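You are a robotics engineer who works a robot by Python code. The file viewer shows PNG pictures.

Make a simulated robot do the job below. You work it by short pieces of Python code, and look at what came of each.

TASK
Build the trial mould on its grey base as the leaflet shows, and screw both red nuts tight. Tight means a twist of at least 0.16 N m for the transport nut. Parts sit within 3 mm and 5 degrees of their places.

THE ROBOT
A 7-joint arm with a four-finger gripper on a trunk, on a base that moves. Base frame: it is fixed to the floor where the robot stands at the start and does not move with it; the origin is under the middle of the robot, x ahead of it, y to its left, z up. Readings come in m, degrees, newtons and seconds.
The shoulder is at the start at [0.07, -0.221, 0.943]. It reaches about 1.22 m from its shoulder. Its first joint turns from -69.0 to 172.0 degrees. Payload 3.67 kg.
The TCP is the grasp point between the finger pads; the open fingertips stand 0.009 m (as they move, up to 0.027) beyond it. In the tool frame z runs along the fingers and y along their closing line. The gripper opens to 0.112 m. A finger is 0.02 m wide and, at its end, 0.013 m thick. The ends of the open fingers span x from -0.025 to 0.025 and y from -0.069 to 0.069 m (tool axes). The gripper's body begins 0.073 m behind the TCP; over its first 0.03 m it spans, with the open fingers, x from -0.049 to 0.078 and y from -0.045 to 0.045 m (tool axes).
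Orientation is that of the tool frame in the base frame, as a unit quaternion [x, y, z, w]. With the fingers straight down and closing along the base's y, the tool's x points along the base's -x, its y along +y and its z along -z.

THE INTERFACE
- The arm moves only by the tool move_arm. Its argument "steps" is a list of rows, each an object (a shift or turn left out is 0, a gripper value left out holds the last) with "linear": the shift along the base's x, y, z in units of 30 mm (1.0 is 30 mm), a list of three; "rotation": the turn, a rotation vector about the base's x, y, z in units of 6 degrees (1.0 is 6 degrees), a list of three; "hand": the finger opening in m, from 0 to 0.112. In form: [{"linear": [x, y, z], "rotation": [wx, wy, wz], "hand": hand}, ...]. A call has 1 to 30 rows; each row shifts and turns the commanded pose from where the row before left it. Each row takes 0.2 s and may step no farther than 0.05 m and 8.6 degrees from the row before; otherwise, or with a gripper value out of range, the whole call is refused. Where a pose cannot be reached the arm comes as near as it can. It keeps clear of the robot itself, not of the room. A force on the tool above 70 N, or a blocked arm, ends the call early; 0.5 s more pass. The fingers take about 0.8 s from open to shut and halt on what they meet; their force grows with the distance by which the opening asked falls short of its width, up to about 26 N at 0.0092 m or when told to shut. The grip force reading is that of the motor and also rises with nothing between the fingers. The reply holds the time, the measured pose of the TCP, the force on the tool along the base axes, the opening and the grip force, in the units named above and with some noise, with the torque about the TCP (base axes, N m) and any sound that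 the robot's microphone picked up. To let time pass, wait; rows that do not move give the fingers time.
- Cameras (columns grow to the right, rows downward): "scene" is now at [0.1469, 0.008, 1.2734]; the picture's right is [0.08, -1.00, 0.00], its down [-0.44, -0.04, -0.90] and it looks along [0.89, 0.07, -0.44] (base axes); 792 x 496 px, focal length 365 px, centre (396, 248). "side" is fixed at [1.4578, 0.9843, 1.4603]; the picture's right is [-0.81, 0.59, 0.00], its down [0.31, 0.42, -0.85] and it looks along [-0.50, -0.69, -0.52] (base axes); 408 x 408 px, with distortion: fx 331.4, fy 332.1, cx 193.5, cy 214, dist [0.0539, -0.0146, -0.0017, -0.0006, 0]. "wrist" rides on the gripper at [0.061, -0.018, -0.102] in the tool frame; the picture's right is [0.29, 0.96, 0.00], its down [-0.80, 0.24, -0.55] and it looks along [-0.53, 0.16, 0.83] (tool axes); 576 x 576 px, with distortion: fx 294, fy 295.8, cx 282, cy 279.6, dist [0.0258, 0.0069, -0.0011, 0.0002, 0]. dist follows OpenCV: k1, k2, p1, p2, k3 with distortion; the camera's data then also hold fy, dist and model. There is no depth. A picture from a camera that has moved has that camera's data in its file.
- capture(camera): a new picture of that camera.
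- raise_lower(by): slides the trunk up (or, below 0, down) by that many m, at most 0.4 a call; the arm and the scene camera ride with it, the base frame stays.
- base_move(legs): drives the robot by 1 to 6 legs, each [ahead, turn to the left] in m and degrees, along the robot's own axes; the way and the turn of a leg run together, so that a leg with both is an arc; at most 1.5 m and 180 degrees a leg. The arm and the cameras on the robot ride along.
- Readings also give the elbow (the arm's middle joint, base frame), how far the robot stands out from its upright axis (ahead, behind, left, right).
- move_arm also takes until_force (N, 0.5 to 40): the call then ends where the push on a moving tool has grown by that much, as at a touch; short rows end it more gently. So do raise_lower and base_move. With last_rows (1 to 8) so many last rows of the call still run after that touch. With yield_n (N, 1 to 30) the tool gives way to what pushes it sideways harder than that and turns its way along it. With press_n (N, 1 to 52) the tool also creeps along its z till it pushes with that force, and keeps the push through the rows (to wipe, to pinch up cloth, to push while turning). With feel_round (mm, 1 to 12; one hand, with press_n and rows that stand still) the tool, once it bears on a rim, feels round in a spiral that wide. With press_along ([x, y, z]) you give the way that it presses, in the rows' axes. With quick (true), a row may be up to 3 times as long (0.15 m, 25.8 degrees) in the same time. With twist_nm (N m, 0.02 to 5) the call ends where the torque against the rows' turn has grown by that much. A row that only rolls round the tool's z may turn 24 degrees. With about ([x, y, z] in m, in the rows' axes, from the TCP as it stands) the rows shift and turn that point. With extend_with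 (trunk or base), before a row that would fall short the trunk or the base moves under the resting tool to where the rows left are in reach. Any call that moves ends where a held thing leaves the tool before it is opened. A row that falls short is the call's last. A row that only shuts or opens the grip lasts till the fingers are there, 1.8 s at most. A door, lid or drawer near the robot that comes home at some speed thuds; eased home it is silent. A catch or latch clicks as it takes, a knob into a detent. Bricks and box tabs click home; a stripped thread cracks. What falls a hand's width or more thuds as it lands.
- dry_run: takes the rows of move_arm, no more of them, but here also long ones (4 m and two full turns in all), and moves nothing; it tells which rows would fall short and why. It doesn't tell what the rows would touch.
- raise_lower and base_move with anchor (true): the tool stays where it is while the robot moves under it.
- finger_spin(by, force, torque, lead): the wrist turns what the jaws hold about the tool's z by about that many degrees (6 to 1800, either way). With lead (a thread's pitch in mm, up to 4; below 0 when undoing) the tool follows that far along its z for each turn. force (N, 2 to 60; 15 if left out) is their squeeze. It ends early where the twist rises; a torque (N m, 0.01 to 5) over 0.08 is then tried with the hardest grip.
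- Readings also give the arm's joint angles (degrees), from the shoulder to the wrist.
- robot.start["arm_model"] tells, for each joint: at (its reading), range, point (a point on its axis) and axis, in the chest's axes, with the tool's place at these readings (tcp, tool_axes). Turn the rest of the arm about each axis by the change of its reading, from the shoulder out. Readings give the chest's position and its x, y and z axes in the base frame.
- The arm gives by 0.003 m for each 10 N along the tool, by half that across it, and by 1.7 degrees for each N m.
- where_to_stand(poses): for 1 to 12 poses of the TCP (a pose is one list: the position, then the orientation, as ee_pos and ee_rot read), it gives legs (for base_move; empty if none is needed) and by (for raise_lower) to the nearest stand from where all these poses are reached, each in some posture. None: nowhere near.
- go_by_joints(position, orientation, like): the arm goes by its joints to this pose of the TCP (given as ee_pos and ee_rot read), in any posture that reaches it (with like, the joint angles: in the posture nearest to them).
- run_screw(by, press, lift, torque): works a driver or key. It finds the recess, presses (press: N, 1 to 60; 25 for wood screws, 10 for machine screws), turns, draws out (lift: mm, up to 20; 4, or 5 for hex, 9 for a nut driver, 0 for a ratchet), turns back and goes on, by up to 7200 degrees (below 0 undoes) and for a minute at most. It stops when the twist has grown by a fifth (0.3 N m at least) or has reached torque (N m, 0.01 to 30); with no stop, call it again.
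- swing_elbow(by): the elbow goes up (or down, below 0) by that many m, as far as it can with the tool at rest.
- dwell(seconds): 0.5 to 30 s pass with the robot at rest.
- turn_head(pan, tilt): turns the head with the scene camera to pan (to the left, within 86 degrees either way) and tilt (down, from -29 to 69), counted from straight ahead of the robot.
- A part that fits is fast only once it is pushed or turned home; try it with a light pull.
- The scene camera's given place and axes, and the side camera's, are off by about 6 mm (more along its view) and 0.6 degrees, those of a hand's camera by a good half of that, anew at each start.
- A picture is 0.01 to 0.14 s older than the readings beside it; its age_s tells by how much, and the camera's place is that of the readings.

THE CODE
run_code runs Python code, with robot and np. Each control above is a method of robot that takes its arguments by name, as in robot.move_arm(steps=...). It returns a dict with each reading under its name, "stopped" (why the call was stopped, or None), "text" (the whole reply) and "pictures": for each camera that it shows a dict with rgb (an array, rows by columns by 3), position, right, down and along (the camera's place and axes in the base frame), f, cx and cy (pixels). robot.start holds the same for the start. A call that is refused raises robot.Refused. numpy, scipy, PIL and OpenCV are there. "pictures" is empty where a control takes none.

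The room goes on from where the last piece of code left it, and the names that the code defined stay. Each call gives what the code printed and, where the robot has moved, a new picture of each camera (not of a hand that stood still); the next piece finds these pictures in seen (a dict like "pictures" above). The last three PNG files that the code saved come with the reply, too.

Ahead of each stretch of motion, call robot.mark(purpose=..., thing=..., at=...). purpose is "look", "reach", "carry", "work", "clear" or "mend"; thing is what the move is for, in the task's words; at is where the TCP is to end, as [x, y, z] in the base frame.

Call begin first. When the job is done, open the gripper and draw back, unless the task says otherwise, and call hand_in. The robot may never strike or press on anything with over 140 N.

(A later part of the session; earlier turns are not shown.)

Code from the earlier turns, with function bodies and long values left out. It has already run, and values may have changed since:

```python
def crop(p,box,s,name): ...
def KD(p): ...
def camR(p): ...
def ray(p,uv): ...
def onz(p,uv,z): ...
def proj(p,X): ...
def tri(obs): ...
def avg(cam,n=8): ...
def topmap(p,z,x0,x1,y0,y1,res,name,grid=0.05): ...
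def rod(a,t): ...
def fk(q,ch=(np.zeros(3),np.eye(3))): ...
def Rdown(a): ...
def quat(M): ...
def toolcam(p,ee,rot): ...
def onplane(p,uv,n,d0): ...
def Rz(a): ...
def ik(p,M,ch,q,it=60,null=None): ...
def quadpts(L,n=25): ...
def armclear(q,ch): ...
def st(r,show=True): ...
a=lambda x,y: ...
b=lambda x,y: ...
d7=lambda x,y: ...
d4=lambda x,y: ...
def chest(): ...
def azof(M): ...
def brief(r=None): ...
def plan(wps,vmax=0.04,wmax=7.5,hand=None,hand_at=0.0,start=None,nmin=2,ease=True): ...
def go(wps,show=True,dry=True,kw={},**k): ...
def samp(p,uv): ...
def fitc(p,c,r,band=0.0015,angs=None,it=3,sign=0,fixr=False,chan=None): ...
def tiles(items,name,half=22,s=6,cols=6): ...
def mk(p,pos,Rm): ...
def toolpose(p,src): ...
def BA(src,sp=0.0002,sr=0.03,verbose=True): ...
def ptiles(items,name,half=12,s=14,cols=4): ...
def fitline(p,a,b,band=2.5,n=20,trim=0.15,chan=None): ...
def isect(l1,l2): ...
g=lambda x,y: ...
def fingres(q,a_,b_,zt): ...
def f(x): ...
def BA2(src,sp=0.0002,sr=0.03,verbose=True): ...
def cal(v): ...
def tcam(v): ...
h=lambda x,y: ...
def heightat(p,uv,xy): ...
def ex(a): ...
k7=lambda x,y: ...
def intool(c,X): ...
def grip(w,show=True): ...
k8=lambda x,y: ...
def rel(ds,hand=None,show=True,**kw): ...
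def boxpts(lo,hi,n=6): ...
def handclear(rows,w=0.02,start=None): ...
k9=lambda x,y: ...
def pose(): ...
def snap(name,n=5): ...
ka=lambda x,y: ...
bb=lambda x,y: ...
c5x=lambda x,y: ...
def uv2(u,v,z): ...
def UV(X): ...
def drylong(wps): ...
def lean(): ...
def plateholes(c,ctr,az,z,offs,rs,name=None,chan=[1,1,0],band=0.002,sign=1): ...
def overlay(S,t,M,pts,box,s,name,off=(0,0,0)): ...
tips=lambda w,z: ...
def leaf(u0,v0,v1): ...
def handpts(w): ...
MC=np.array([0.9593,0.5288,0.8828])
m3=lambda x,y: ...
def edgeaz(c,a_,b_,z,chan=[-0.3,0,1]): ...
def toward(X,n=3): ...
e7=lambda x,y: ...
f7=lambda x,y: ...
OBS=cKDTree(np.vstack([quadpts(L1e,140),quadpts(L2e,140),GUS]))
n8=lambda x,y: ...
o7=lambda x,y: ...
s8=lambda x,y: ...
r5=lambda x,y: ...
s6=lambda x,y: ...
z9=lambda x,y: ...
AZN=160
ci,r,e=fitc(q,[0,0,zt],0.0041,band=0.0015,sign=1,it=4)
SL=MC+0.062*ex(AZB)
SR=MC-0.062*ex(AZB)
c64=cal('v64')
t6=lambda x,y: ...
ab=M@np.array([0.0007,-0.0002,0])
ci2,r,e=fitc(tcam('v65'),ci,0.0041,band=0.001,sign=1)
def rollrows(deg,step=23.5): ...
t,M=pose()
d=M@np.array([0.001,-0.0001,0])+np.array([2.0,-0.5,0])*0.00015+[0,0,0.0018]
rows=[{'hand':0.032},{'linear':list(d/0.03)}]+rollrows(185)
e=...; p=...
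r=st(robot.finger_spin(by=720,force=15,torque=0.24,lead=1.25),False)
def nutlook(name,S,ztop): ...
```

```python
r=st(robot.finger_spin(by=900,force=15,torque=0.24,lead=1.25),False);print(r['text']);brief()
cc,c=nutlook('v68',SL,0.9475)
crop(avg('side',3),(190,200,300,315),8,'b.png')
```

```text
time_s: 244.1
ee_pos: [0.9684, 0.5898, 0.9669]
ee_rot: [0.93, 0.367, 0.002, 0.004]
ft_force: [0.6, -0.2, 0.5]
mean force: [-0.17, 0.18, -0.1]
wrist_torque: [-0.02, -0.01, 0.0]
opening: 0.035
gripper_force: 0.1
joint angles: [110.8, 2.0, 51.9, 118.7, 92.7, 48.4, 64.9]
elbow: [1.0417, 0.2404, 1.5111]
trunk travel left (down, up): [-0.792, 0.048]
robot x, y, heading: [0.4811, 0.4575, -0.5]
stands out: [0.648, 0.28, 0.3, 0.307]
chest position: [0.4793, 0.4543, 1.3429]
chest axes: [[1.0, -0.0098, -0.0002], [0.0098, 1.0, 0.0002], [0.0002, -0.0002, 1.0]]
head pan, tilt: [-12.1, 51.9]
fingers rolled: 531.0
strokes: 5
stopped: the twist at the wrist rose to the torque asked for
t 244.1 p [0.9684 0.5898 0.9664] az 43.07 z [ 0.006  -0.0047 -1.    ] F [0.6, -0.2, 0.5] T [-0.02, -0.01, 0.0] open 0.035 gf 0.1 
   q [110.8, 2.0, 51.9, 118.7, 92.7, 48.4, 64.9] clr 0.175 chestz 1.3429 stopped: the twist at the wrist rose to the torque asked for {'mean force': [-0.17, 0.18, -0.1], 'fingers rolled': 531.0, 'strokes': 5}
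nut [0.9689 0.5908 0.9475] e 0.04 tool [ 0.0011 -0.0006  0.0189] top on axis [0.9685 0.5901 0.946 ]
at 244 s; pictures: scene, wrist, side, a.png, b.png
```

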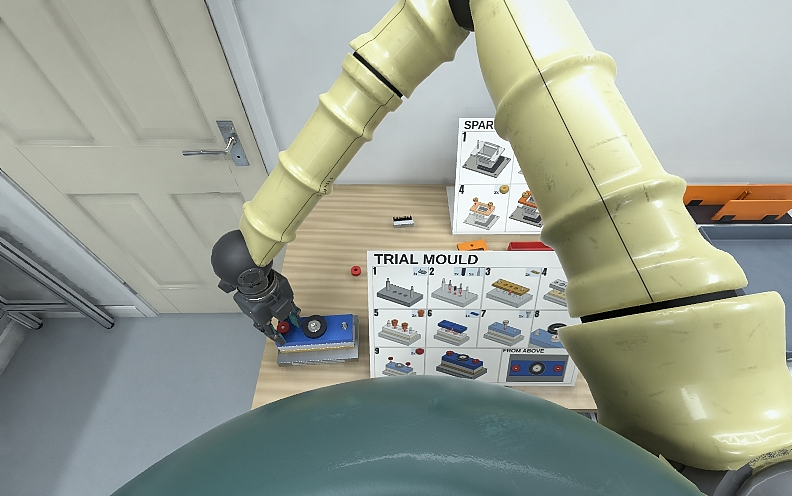

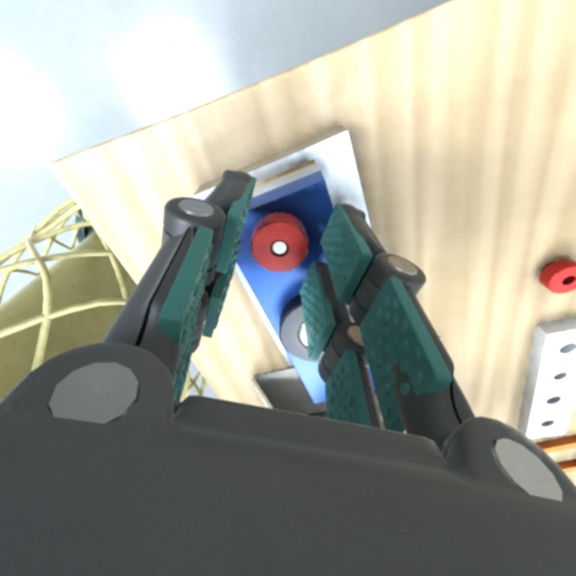

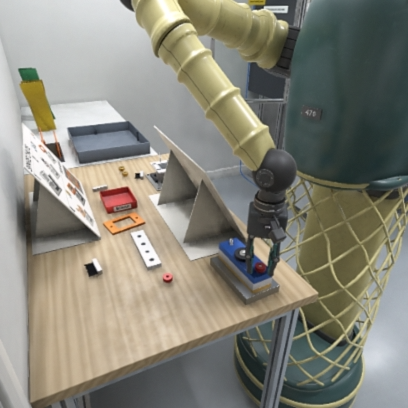

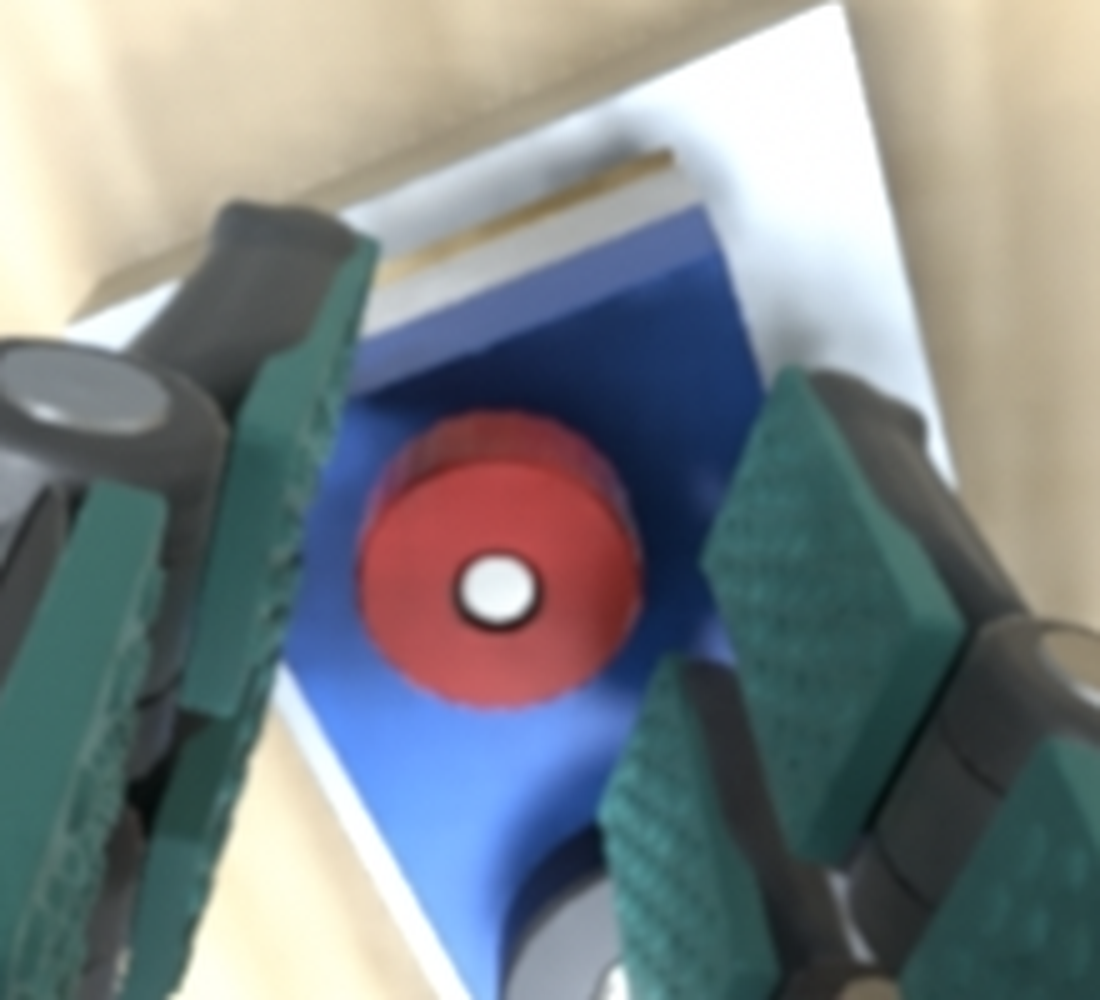

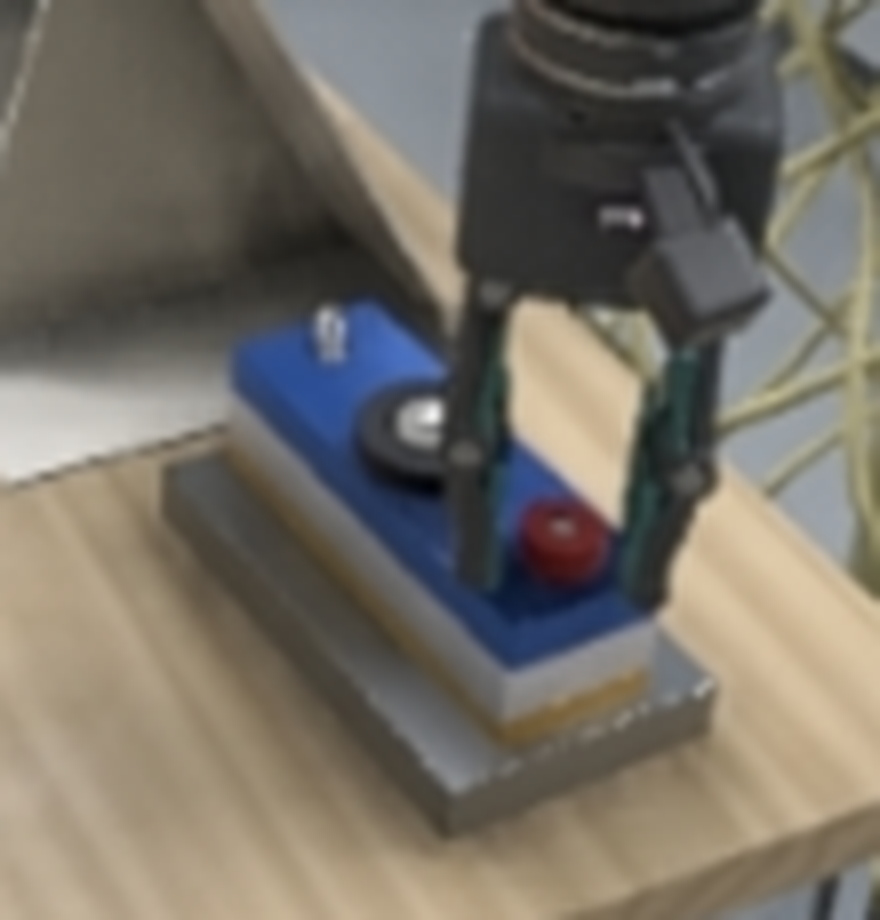

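```python
q=tcam('v68');u5=lambda x,y:np.array([180+x/5-.5,130+y/5-.5])
print([onplane(q,u5(*uv),(1,0,0),0.025) for uv in[(222,203),(378,240),(240,198)]],[onplane(q,u5(*uv),(1,0,0),0.025) for uv in[(922,410),(790,368)]])
c67=cal('v67');c65=cal('v65');it=[]
for cc_,an in((c64,np.arange(230,360,4)),(c65,np.arange(150,290,4)),(c67,np.arange(190,290,4))):
    for z in (0.939,0.941):
        c,r,e=fitc(cc_,np.r_[MC[:2],z],0.025,band=0.002,sign=1,chan=[0,0,1],angs=an,it=4,fixr=True);print(z,c,e,np.linalg.norm((c-SL)[:2]))
    it.append((cc_,[(c,r)],''))
tiles(it,'a.png',half=65,s=3)
```

```text
[array([ 0.025 , -0.0306,  0.0236]), array([ 0.025 , -0.0181,  0.0266]), array([ 0.025 , -0.0296,  0.0264])] [array([0.025 , 0.0308, 0.0253]), array([0.025 , 0.0186, 0.026 ])]
0.939 [0.9605 0.5279 0.939 ] 0.05497196799435569 0.06268610622091575
0.941 [0.9595 0.5293 0.941 ] 0.042395209097245555 0.06145387203414939
0.939 [0.9601 0.5275 0.939 ] 0.0569070195590507 0.06318788782799774
0.941 [0.9614 0.5287 0.941 ] 0.04465600110777507 0.061859709042660804
0.939 [0.9598 0.5278 0.939 ] 0.05171968482778691 0.06291730447964199
0.941 [0.9611 0.5291 0.941 ] 0.028580633590475496 0.0614798496258643
at 244 s; pictures: a.png
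```

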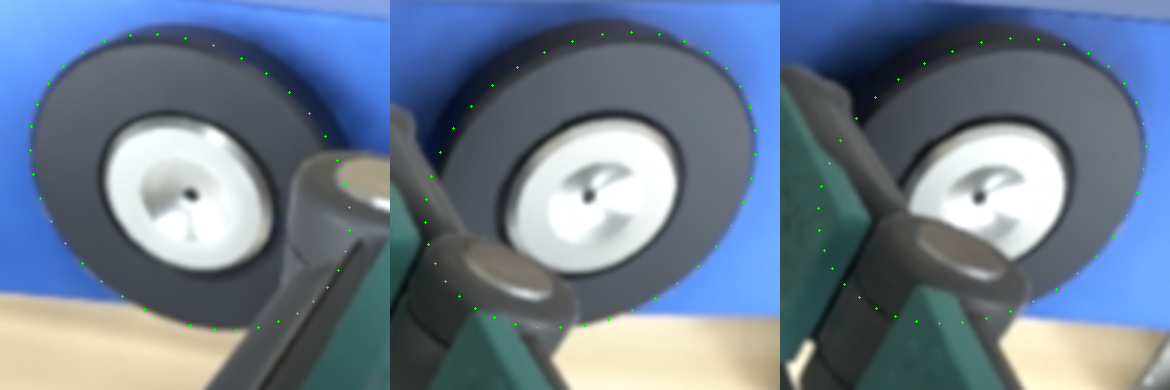

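```python
N2=np.array([1.1246,0.4222,0.875])
p0=pose()[0]
robot.mark(purpose='reach',thing='second red nut',at=[N2[0],N2[1],0.895])
wp=[(p0+[0,0,0.018],44),(p0+[0.03,-0.012,0.034],62),([1.085,0.50,0.99],112),(N2+[-0.003,0.008,0.07],154),(N2+[0,0,0.039],AZN)]
print(handclear(plan(wp,vmax=0.03,wmax=8.2),0.04).round(3))
go(wp,vmax=0.03,wmax=8.2,hand=0.04,hand_at=0.4)
p=snap('v69');c69=cal('v69')
c,r,e=fitc(c69,N2,0.0041,band=0.0025,sign=1,it=5);print(c,r,e,intool(c69,c))
tiles([(c69,[(c,r),(c,0.013)],'nut')],'a.png',half=50,s=6)
crop(avg('scene',3),(265,295,375,375),9,'b.png')
```

```text
[0.125 0.126 0.122 0.12  0.118 0.116 0.109 0.098 0.089 0.087 0.083 0.084 0.088 0.086 0.079 0.078 0.073 0.074 0.081 0.082]
t 248.6 p [1.1252 0.4229 0.9149] az 160.05 z [ 0.    -0.001 -1.   ] F [0.6, 0.9, 0.5] T [0.02, 0.03, 0.04] open 0.0399 gf 0.0 
   q [103.2, 22.3, 48.5, 108.7, 91.0, 51.9, -79.2] clr 0.132 chestz 1.343 stopped: None {"joints allow a turn about the tool's z of": [250.0, -90.0]}
   err [1.2 1.  2.1]
[1.1246 0.4224 0.875 ] 0.004132379576018702 0.03681759534768611 [ 0.0004 -0.0006  0.0399]
at 249 s; pictures: scene, wrist, side, a.png, b.png
```

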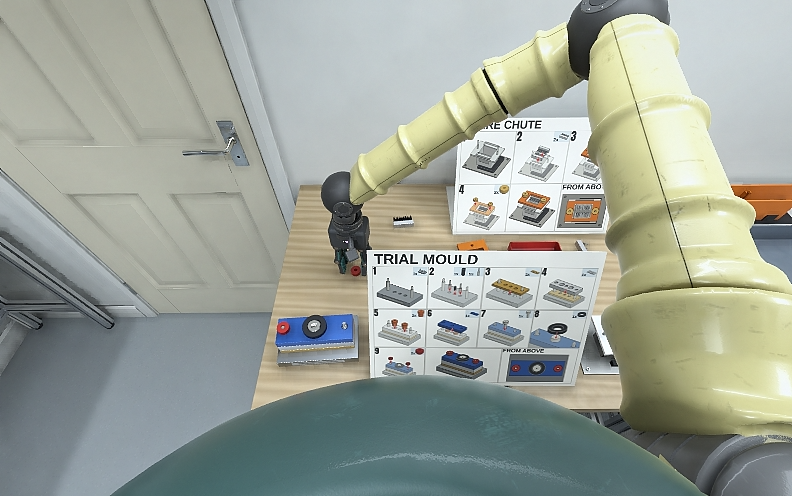

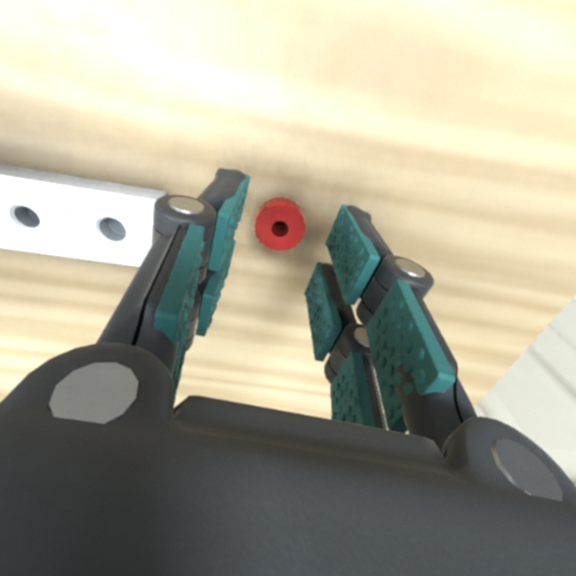

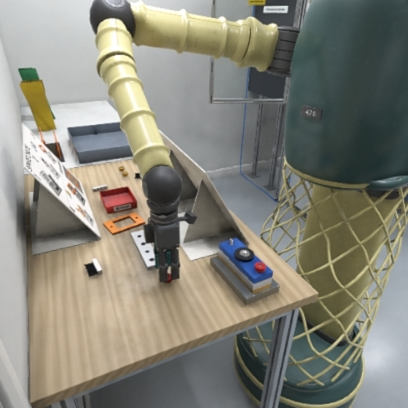

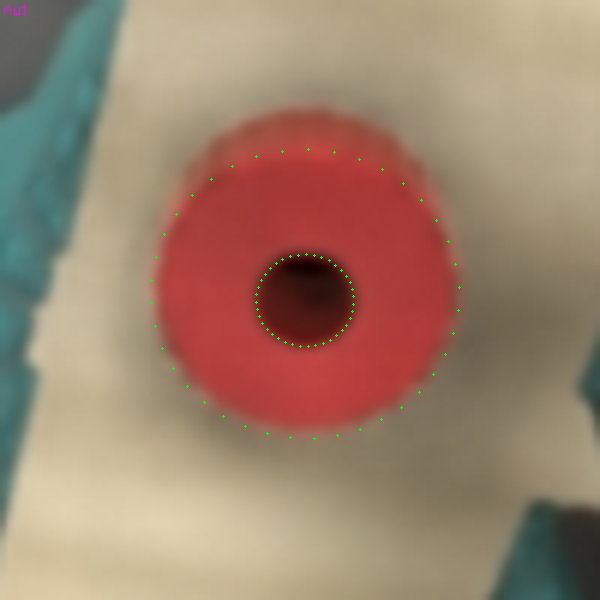

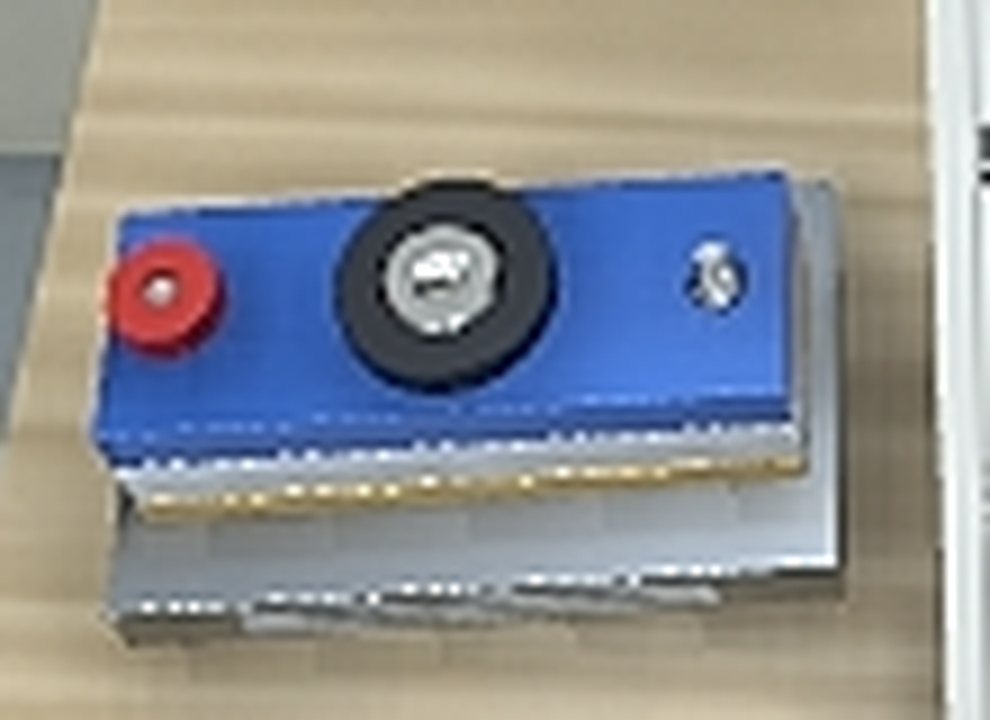

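```python
print(c, SR, SL, MC)
print(pose())
p=snap('v70',3)
from PIL import Image
Image.fromarray(p['rgb'].astype(np.uint8)).save('now.png')
```

```text
[1.1246 0.4224 0.875 ] [0.95   0.4675 0.8828] [0.9686 0.5901 0.8828] [0.9593 0.5288 0.8828]
(array([1.1252, 0.4229, 0.9149]), array([[-0.94  ,  0.3412,  0.    ],
       [ 0.3412,  0.94  , -0.001 ],
       [-0.0004, -0.0009, -1.    ]]))
at 249 s; pictures: now.png
```

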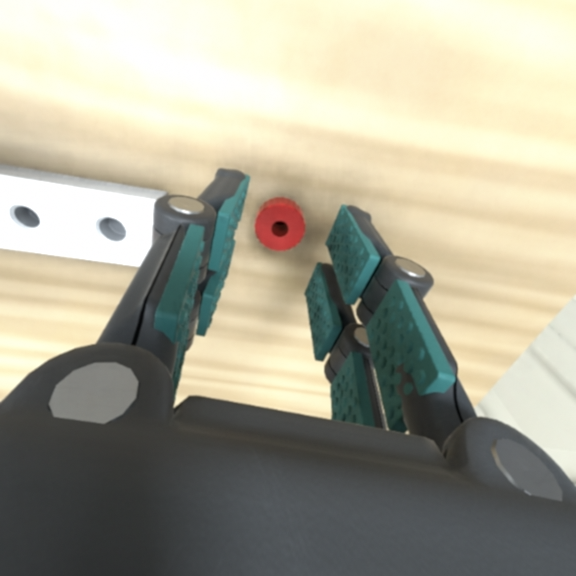

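```python
rel(toward(np.r_[c[:2],0.8945]))
grip(0.0)
p=snap('v71');q=tcam('v71');zt=p['ee'][2]-0.875
ci,r,e=fitc(q,[0,0,zt],0.0041,band=0.0015,sign=1,it=4);print(ci,r,e, p['ee'])
crop(p,(180,130,400,330),5,'a.png')
```

```text
t 249.8 p [1.1241 0.4219 0.894 ] az 160.00 z [-0.0002 -0.0018 -1.    ] F [0.4, 0.2, -0.1] T [0.0, -0.01, -0.02] open 0.0399 gf 0.0 
   q [101.7, 21.7, 47.7, 107.8, 89.6, 50.9, -78.5] clr 0.127 chestz 1.3429 stopped: None {"joints allow a turn about the tool's z of": [250.0, -90.0]}
t 250.6 p [1.1245 0.4212 0.8939] az 160.01 z [-0.0002 -0.0017 -1.    ] F [-0.4, 0.0, 0.0] T [-0.03, 0.0, 0.03] open 0.0237 gf 25.7 
   q [101.7, 21.8, 47.7, 107.8, 89.6, 50.9, -78.6] clr 0.127 chestz 1.3429 stopped: None {'mean force': [0.06, -0.21, -0.12], "joints allow a turn about the tool's z of": [250.0, -90.0]}
[0.     0.     0.0189] 0.004187174150142574 0.024428395961803986 [1.1245 0.4212 0.8939]
at 251 s; pictures: scene, wrist, side, a.png
```

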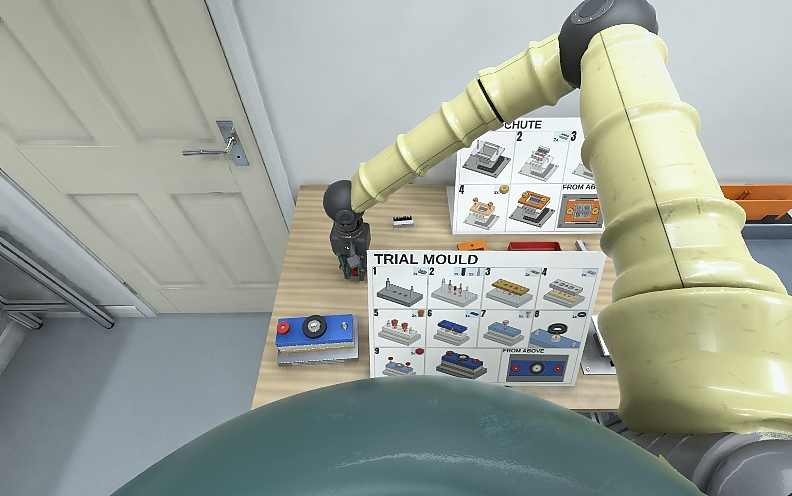

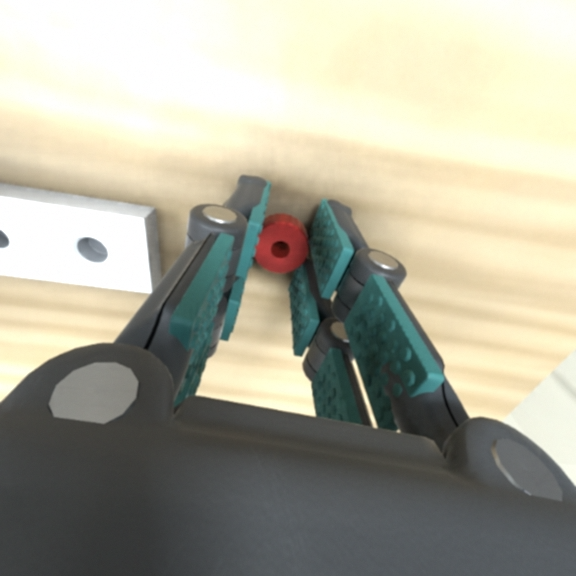

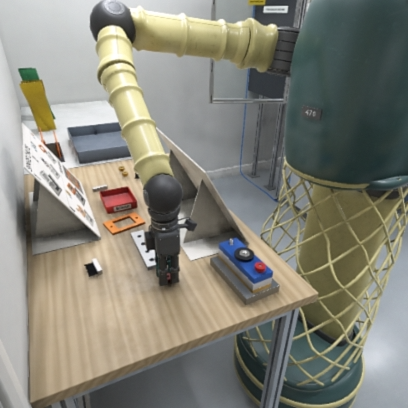

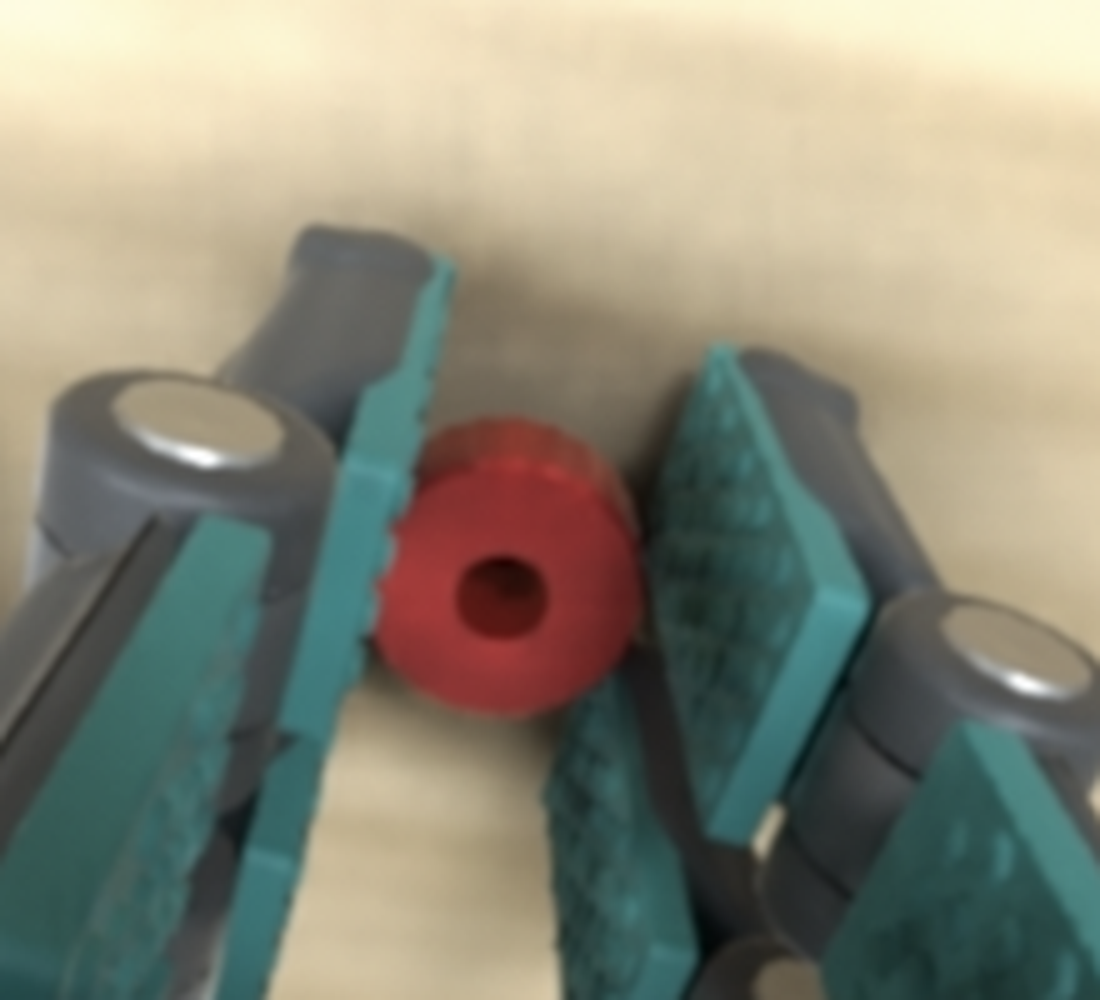

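```python
print(ci*1000); CI2=ci.copy()
p0=pose()[0];print(UV(p0),UV(SR))
wps=[(p0+[0,0,0.03],160),(uv2(0.95,0.70,0.985),160),(uv2(0.86,0.69,0.997),160),(np.r_[SR[:2],0.992],160),(np.r_[SR[:2],0.9855],160)]
rows=plan(wps,vmax=0.03)
print(len(rows));print(handclear(rows,0.024));print(robot.dry_run(steps=rows)['text'])
X=p0+np.cumsum([np.array(r['linear'])*0.03 for r in rows],0)
for x in X: print(x,UV(x))
```

```text
[ 0.0227  0.0434 18.9378]
[1.0029 0.6603 0.8939] [0.8225 0.6667 0.8828]
11
[0.0823 0.081  0.0663 0.0583 0.0615 0.0505 0.0432 0.0343 0.0184 0.0077 0.0077]
every row is in reach
[1.1245 0.4212 0.9033] [1.0029 0.6603 0.9033]
[1.1245 0.4212 0.9232] [1.0029 0.6603 0.9232]
[1.1184 0.4319 0.948 ] [0.9946 0.6693 0.948 ]
[1.103  0.4541 0.9701] [0.9746 0.6876 0.9701]
[1.084  0.4708 0.9841] [0.9523 0.6997 0.9841]
[1.0609 0.4761 0.9902] [0.9287 0.6997 0.9902]
[1.0304 0.4799 0.9947] [0.8981 0.6967 0.9947]
[0.999  0.4818 0.9969] [0.8671 0.6915 0.9969]
[0.9661 0.4749 0.9959] [0.8365 0.6775 0.9959]
[0.9502 0.4676 0.9925] [0.8227 0.6669 0.9925]
[0.95   0.4675 0.9855] [0.8225 0.6667 0.9855]
at 251 s; pictures: scene, wrist, side
```

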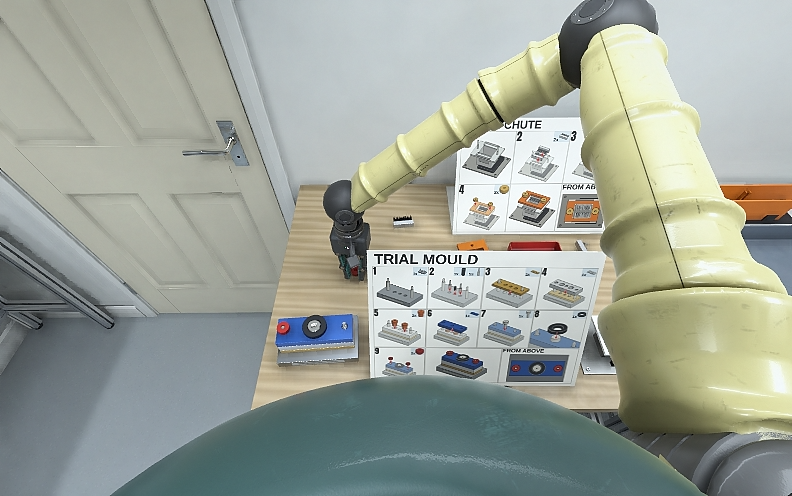

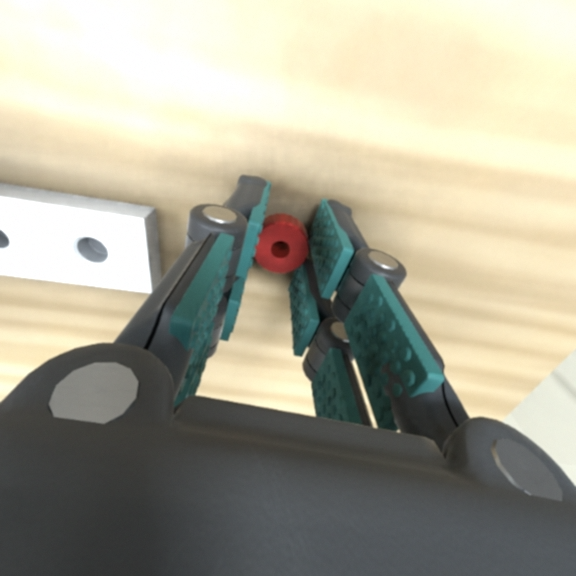

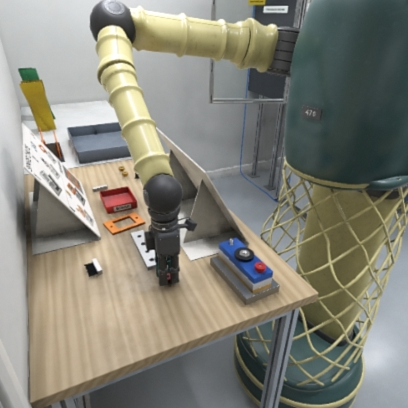

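```python
robot.mark(purpose="carry",thing="second red nut",at=[float(SR[0]),float(SR[1]),0.972])
wps=[(p0+[0,0,0.03],160),(uv2(0.95,0.695,0.985),160),(uv2(0.86,0.685,0.996),160),(np.r_[SR[:2],0.992]+[0.001,0.001,0],160),(np.r_[SR[:2],0.9865],160)]
go(wps,vmax=0.024)
p=snap('v72');cc=cal('v72');crop(p,(150,80,420,330),4,'a.png')
print(proj(cc,np.r_[SR[:2],0.9318]))
```

```text
t 253.4 p [0.9499 0.4691 0.9857] az 159.98 z [-0.0004 -0.0017 -1.    ] F [-0.2, -0.3, 0.0] T [-0.04, 0.0, 0.03] open 0.0237 gf 25.7 
   q [110.3, 18.4, 51.3, 130.5, 84.7, 53.6, -53.4] clr 0.116 chestz 1.3425 stopped: None {"joints allow a turn about the tool's z of": [230.0, -120.0]}
   err [ 0.0712  0.7029 -0.7   ]
[[277.6586 219.5529]]
at 253 s; pictures: scene, wrist, side, a.png
```

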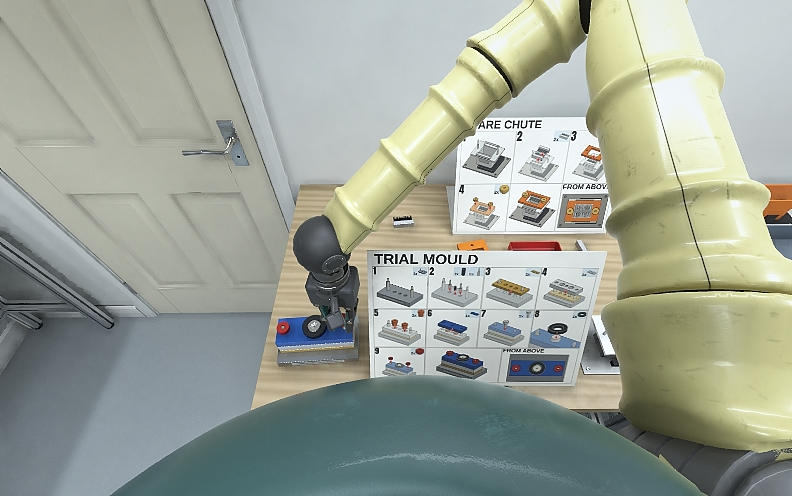

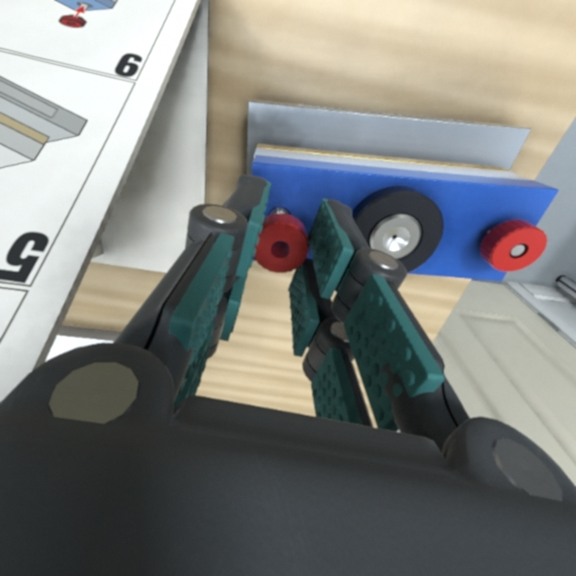

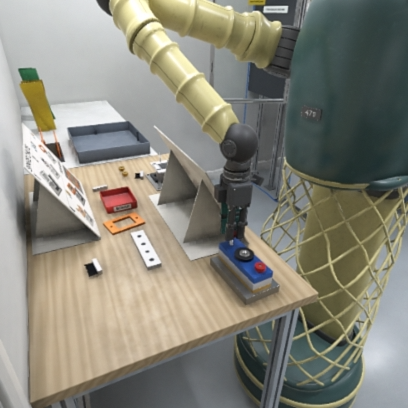

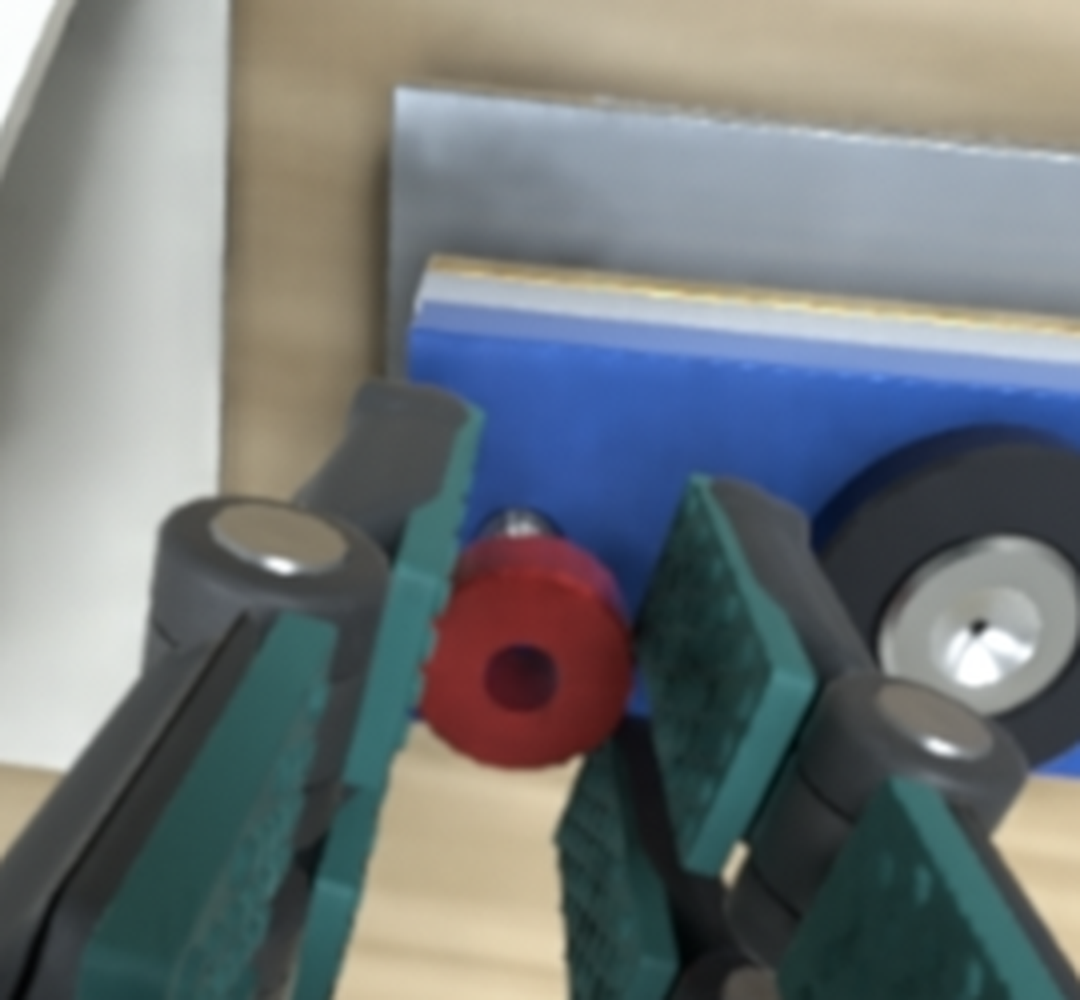

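```python
p=snap('v73',8);cc=cal('v73');q=tcam('v73')
ci,r,e=fitc(q,[0,0,0.0189],0.0041,band=0.0015,sign=1,it=4,chan=[1,0,0]);print('in hand',ci*1000,r,e)
a0=azof(cc['M']);print(a0)
for rr in (0.0064,0.0067,0.007):
    h,r,e=fitc(cc,np.r_[SR[:2],0.9318],rr,band=0.0015,sign=1,chan=[-1,0,1],it=4,angs=a0+np.arange(-65,36,3),fixr=True);print('rim',rr,h,e)
b,r,e=fitc(cc,np.r_[MC[:2],0.942],0.014,band=0.002,sign=-1,it=4,angs=a0+np.arange(-130,110,4));print('bush',b,r,e)
b2,r,e=fitc(cc,np.r_[MC[:2],0.942],0.007,band=0.0015,sign=0,it=4);print('dimple',b2,r,e)
n1,r,e=fitc(cc,np.r_[SL[:2],0.9474],0.004,band=0.002,sign=1,chan=[1,-1,0],it=4);print('nut1',n1,r,e)
d=np.array([np.cos(np.radians(81.45)),np.sin(np.radians(81.45)),0])
print('from bush',b-0.062*d,b2-0.062*d,'from nut1',n1-0.124*d)
nb=cc['t']+cc['M']@np.r_[ci[:2],0.0345];print('nut bottom',nb)
import cv2
im=cv2.resize(p['rgb'][190:250,250:310].astype(np.uint8),None,fx=16,fy=16,interpolation=cv2.INTER_CUBIC)
def dr(X,col):
    for u in proj(cc,X): cv2.circle(im,(int((u[0]-250+0.5)*16),int((u[1]-190+0.5)*16)),2,col,-1)
th=np.radians(np.arange(0,360,6));C=np.c_[np.cos(th),np.sin(th),0*th]
dr(h+0.007*C,(0,255,0));dr(np.r_[nb[:2],0.9318]+0.0067*C,(255,255,0))
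Image.fromarray(im).save('a.png')
```

```text
in hand [ 0.0401  0.0059 18.9   ] 0.004190335845045875 0.03314898863417202
159.9792095297432
rim 0.0064 [0.9492 0.4683 0.9318] 0.09997304402945428
rim 0.0067 [0.9496 0.4682 0.9318] 0.11608941558283689
rim 0.007 [0.9499 0.4682 0.9318] 0.08981778358021436
bush [0.9594 0.5288 0.942 ] 0.01305634591489457 0.04010122110978311
dimple [0.9602 0.5295 0.942 ] 0.00701396452705613 0.061771722719374256
nut1 [0.9678 0.5902 0.9474] 0.003968363009235763 0.05273888795041146
from bush [0.9502 0.4675 0.942 ] [0.951  0.4682 0.942 ] from nut1 [0.9494 0.4676 0.9474]
nut bottom [0.9499 0.4691 0.9512]
at 253 s; pictures: a.png
```

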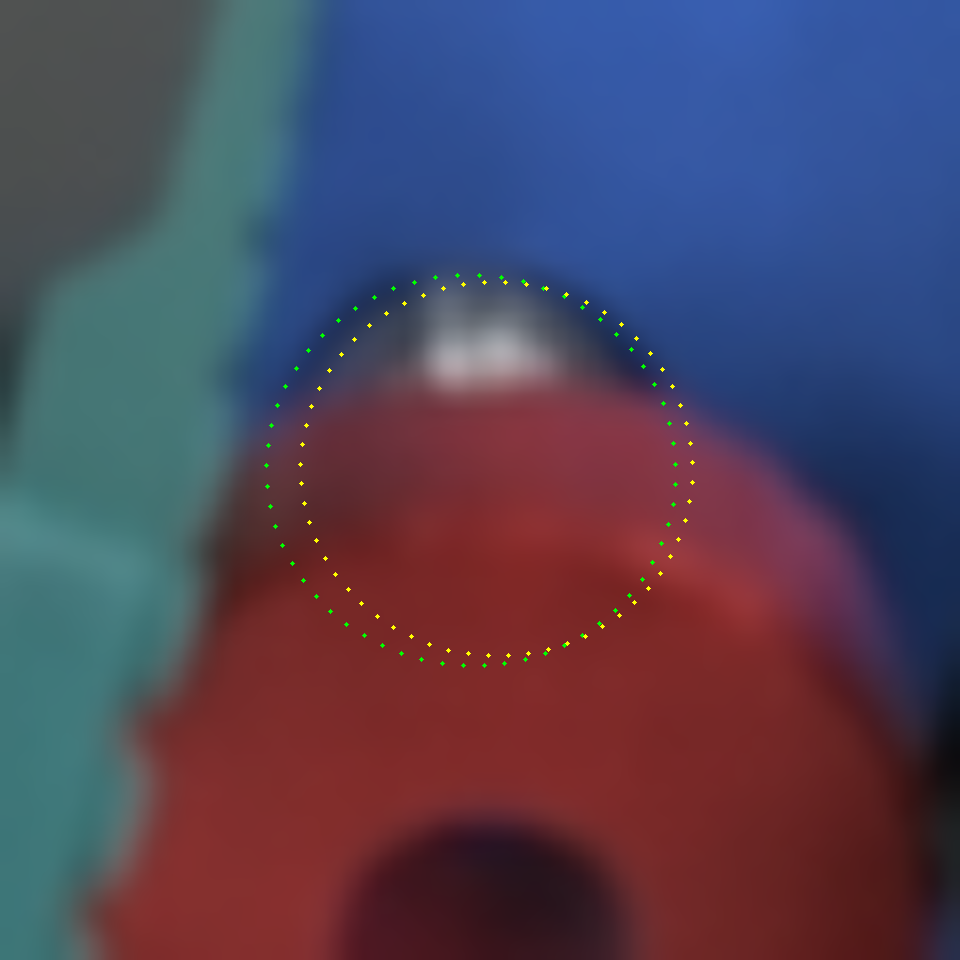

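```python
S2=np.array([0.9497,0.4679])
dxy=S2-nb[:2]
r=rel([[dxy[0],dxy[1],-0.002],[0,0,-0.002],[0,0,-0.0015],[0,0,-0.0015],[0,0,-0.0015],[0,0,-0.0015],[0,0,-0.0015],[0,0,-0.0015],[0,0,-0.001],[0,0,-0.001]],until_force=4)
print(r['text'])
p=snap('v74');cc=cal('v74');crop(p,(150,80,420,330),4,'a.png')
```

```text
t 256.3 p [0.9495 0.4681 0.9709] az 160.11 z [ 0.0014  0.0014 -1.    ] F [1.0, 1.3, -1.6] T [0.09, -0.13, 0.0] open 0.0237 gf 25.9 
   q [109.1, 18.0, 50.3, 130.1, 82.7, 52.9, -52.5] clr 0.104 chestz 1.3425 stopped: stopped in row 10: the force on the tool changed by as much as was asked; the commanded pose now lies on the row's line, as far along as the tool got {"joints allow a turn about the tool's z of": [230.0, -120.0], 'stopped in row 10': "the force on the tool changed by as much as was asked; the commanded pose now lies on the row's line, as far along as the tool got"}
time_s: 256.3
ee_pos: [0.9499, 0.4668, 0.9716]
ee_rot: [0.172, 0.985, 0.001, 0.001]
ft_force: [1.0, 1.3, -1.6]
wrist_torque: [0.09, -0.13, 0.0]
opening: 0.0237
gripper_force: 25.9
joint angles: [109.1, 18.0, 50.3, 130.1, 82.7, 52.9, -52.5]
elbow: [1.0311, 0.0942, 1.4849]
joints allow a turn about the tool's z of: [230.0, -120.0]
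trunk travel left (down, up): [-0.792, 0.048]
robot x, y, heading: [0.4811, 0.4575, -0.5]
stands out: [0.628, 0.28, 0.3, 0.447]
chest position: [0.4793, 0.4556, 1.3425]
chest axes: [[1.0, -0.0097, -0.0003], [0.0097, 1.0, 0.0002], [0.0003, -0.0002, 1.0]]
head pan, tilt: [-12.1, 51.9]
stopped in row 10: the force on the tool changed by as much as was asked; the commanded pose now lies on the row's line, as far along as the tool got
at 256 s; pictures: scene, wrist, side, a.png
```

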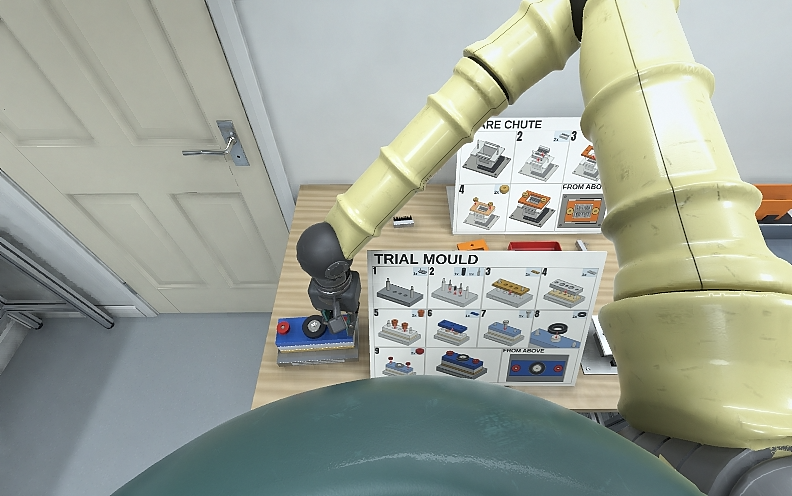

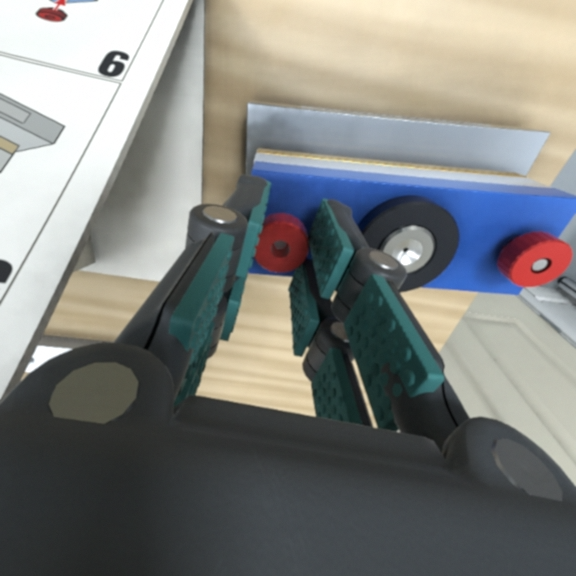

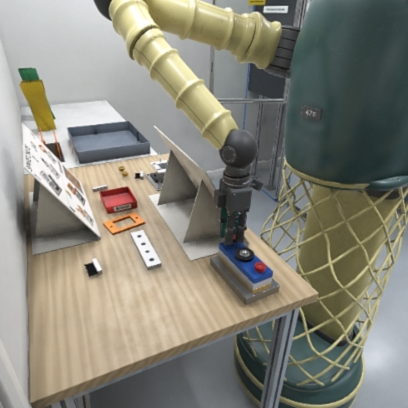

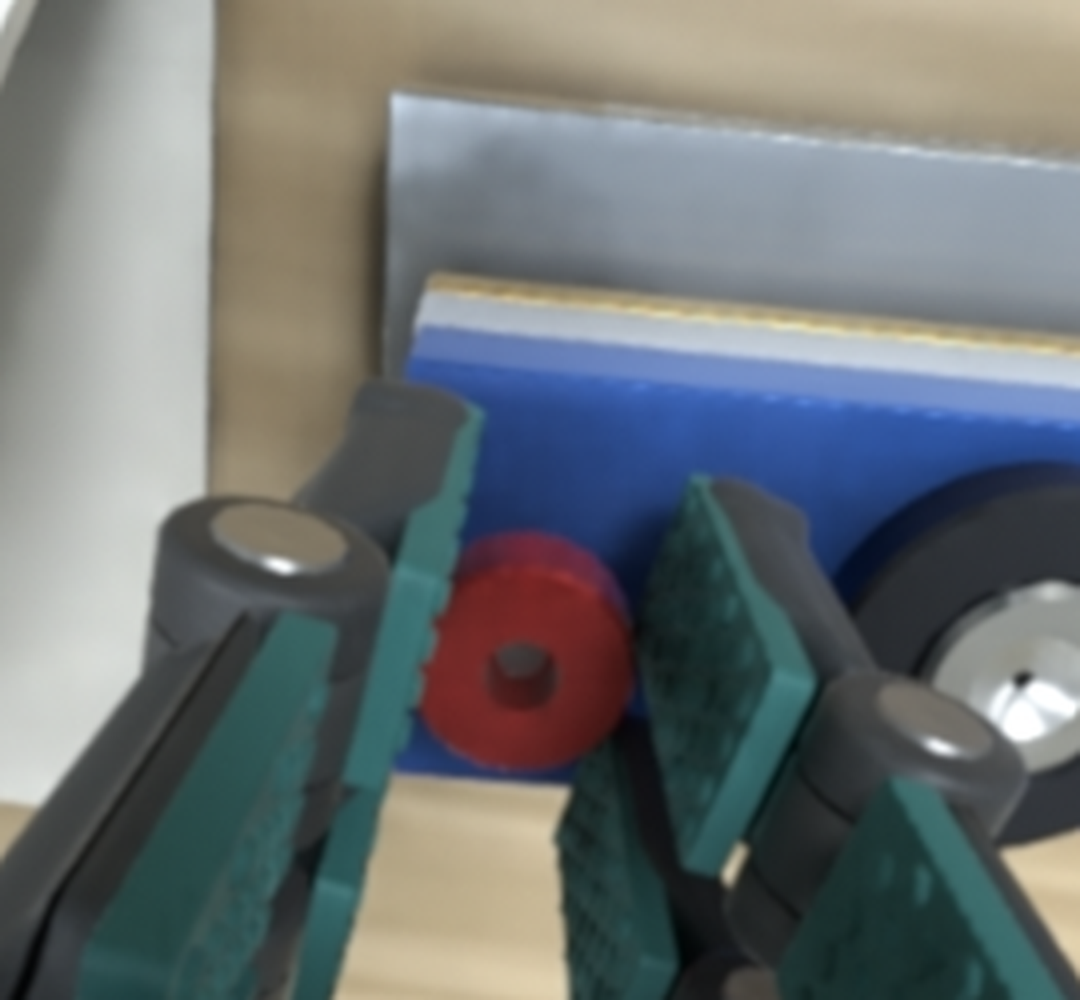

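```python
rows=[{'rotation':[0,0,-10/6]} for i in range(22)]
hc=handclear(rows,0.032)
print([(160-10*(i+1),round(float(h)*1000,1)) for i,h in enumerate(hc)])
rows=[{'rotation':[0,0,10/6]} for i in range(8)]
hc=handclear(rows,0.032)
print([(160+10*(i+1),round(float(h)*1000,1)) for i,h in enumerate(hc)])
D=OBS.data;pp=pose()[0];dd=np.linalg.norm(D[:,:2]-pp[:2],axis=1)
for z0 in np.arange(0.94,1.2,0.02):
    m=(D[:,2]>z0)&(D[:,2]<z0+0.02)
    if m.any(): print(round(z0,2),'tool z',round(pp[2]-z0-0.01,3),round(dd[m].min(),4))
s=avg('scene',6);crop(s,(280,220,420,380),7,'a.png')
s=avg('side',6);crop(s,(170,140,300,300),6,'b.png')
```

```text
[(150, 4.7), (140, 2.4), (130, 3.6), (120, 4.2), (110, 7.1), (100, 9.6), (90, 10.3), (80, 9.0), (70, 4.6), (60, 2.2), (50, 7.9), (40, 4.6), (30, 2.8), (20, 7.4), (10, 10.4), (0, 12.7), (-10, 12.3), (-20, 8.4), (-30, 4.8), (-40, 2.5), (-50, 9.3), (-60, 10.5)]
[(170, 12.1), (180, 12.4), (190, 10.2), (200, 7.1), (210, 2.4), (220, 4.4), (230, 7.6), (240, 6.4)]
0.94 tool z 0.021 0.0694
0.96 tool z 0.001 0.0637
0.98 tool z -0.019 0.0592
1.0 tool z -0.039 0.0569
1.02 tool z -0.059 0.0567
1.04 tool z -0.079 0.0572
1.06 tool z -0.099 0.0599
1.08 tool z -0.119 0.0643
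1.1 tool z -0.139 0.0708
1.12 tool z -0.159 0.0779
at 256 s; pictures: a.png, b.png
```

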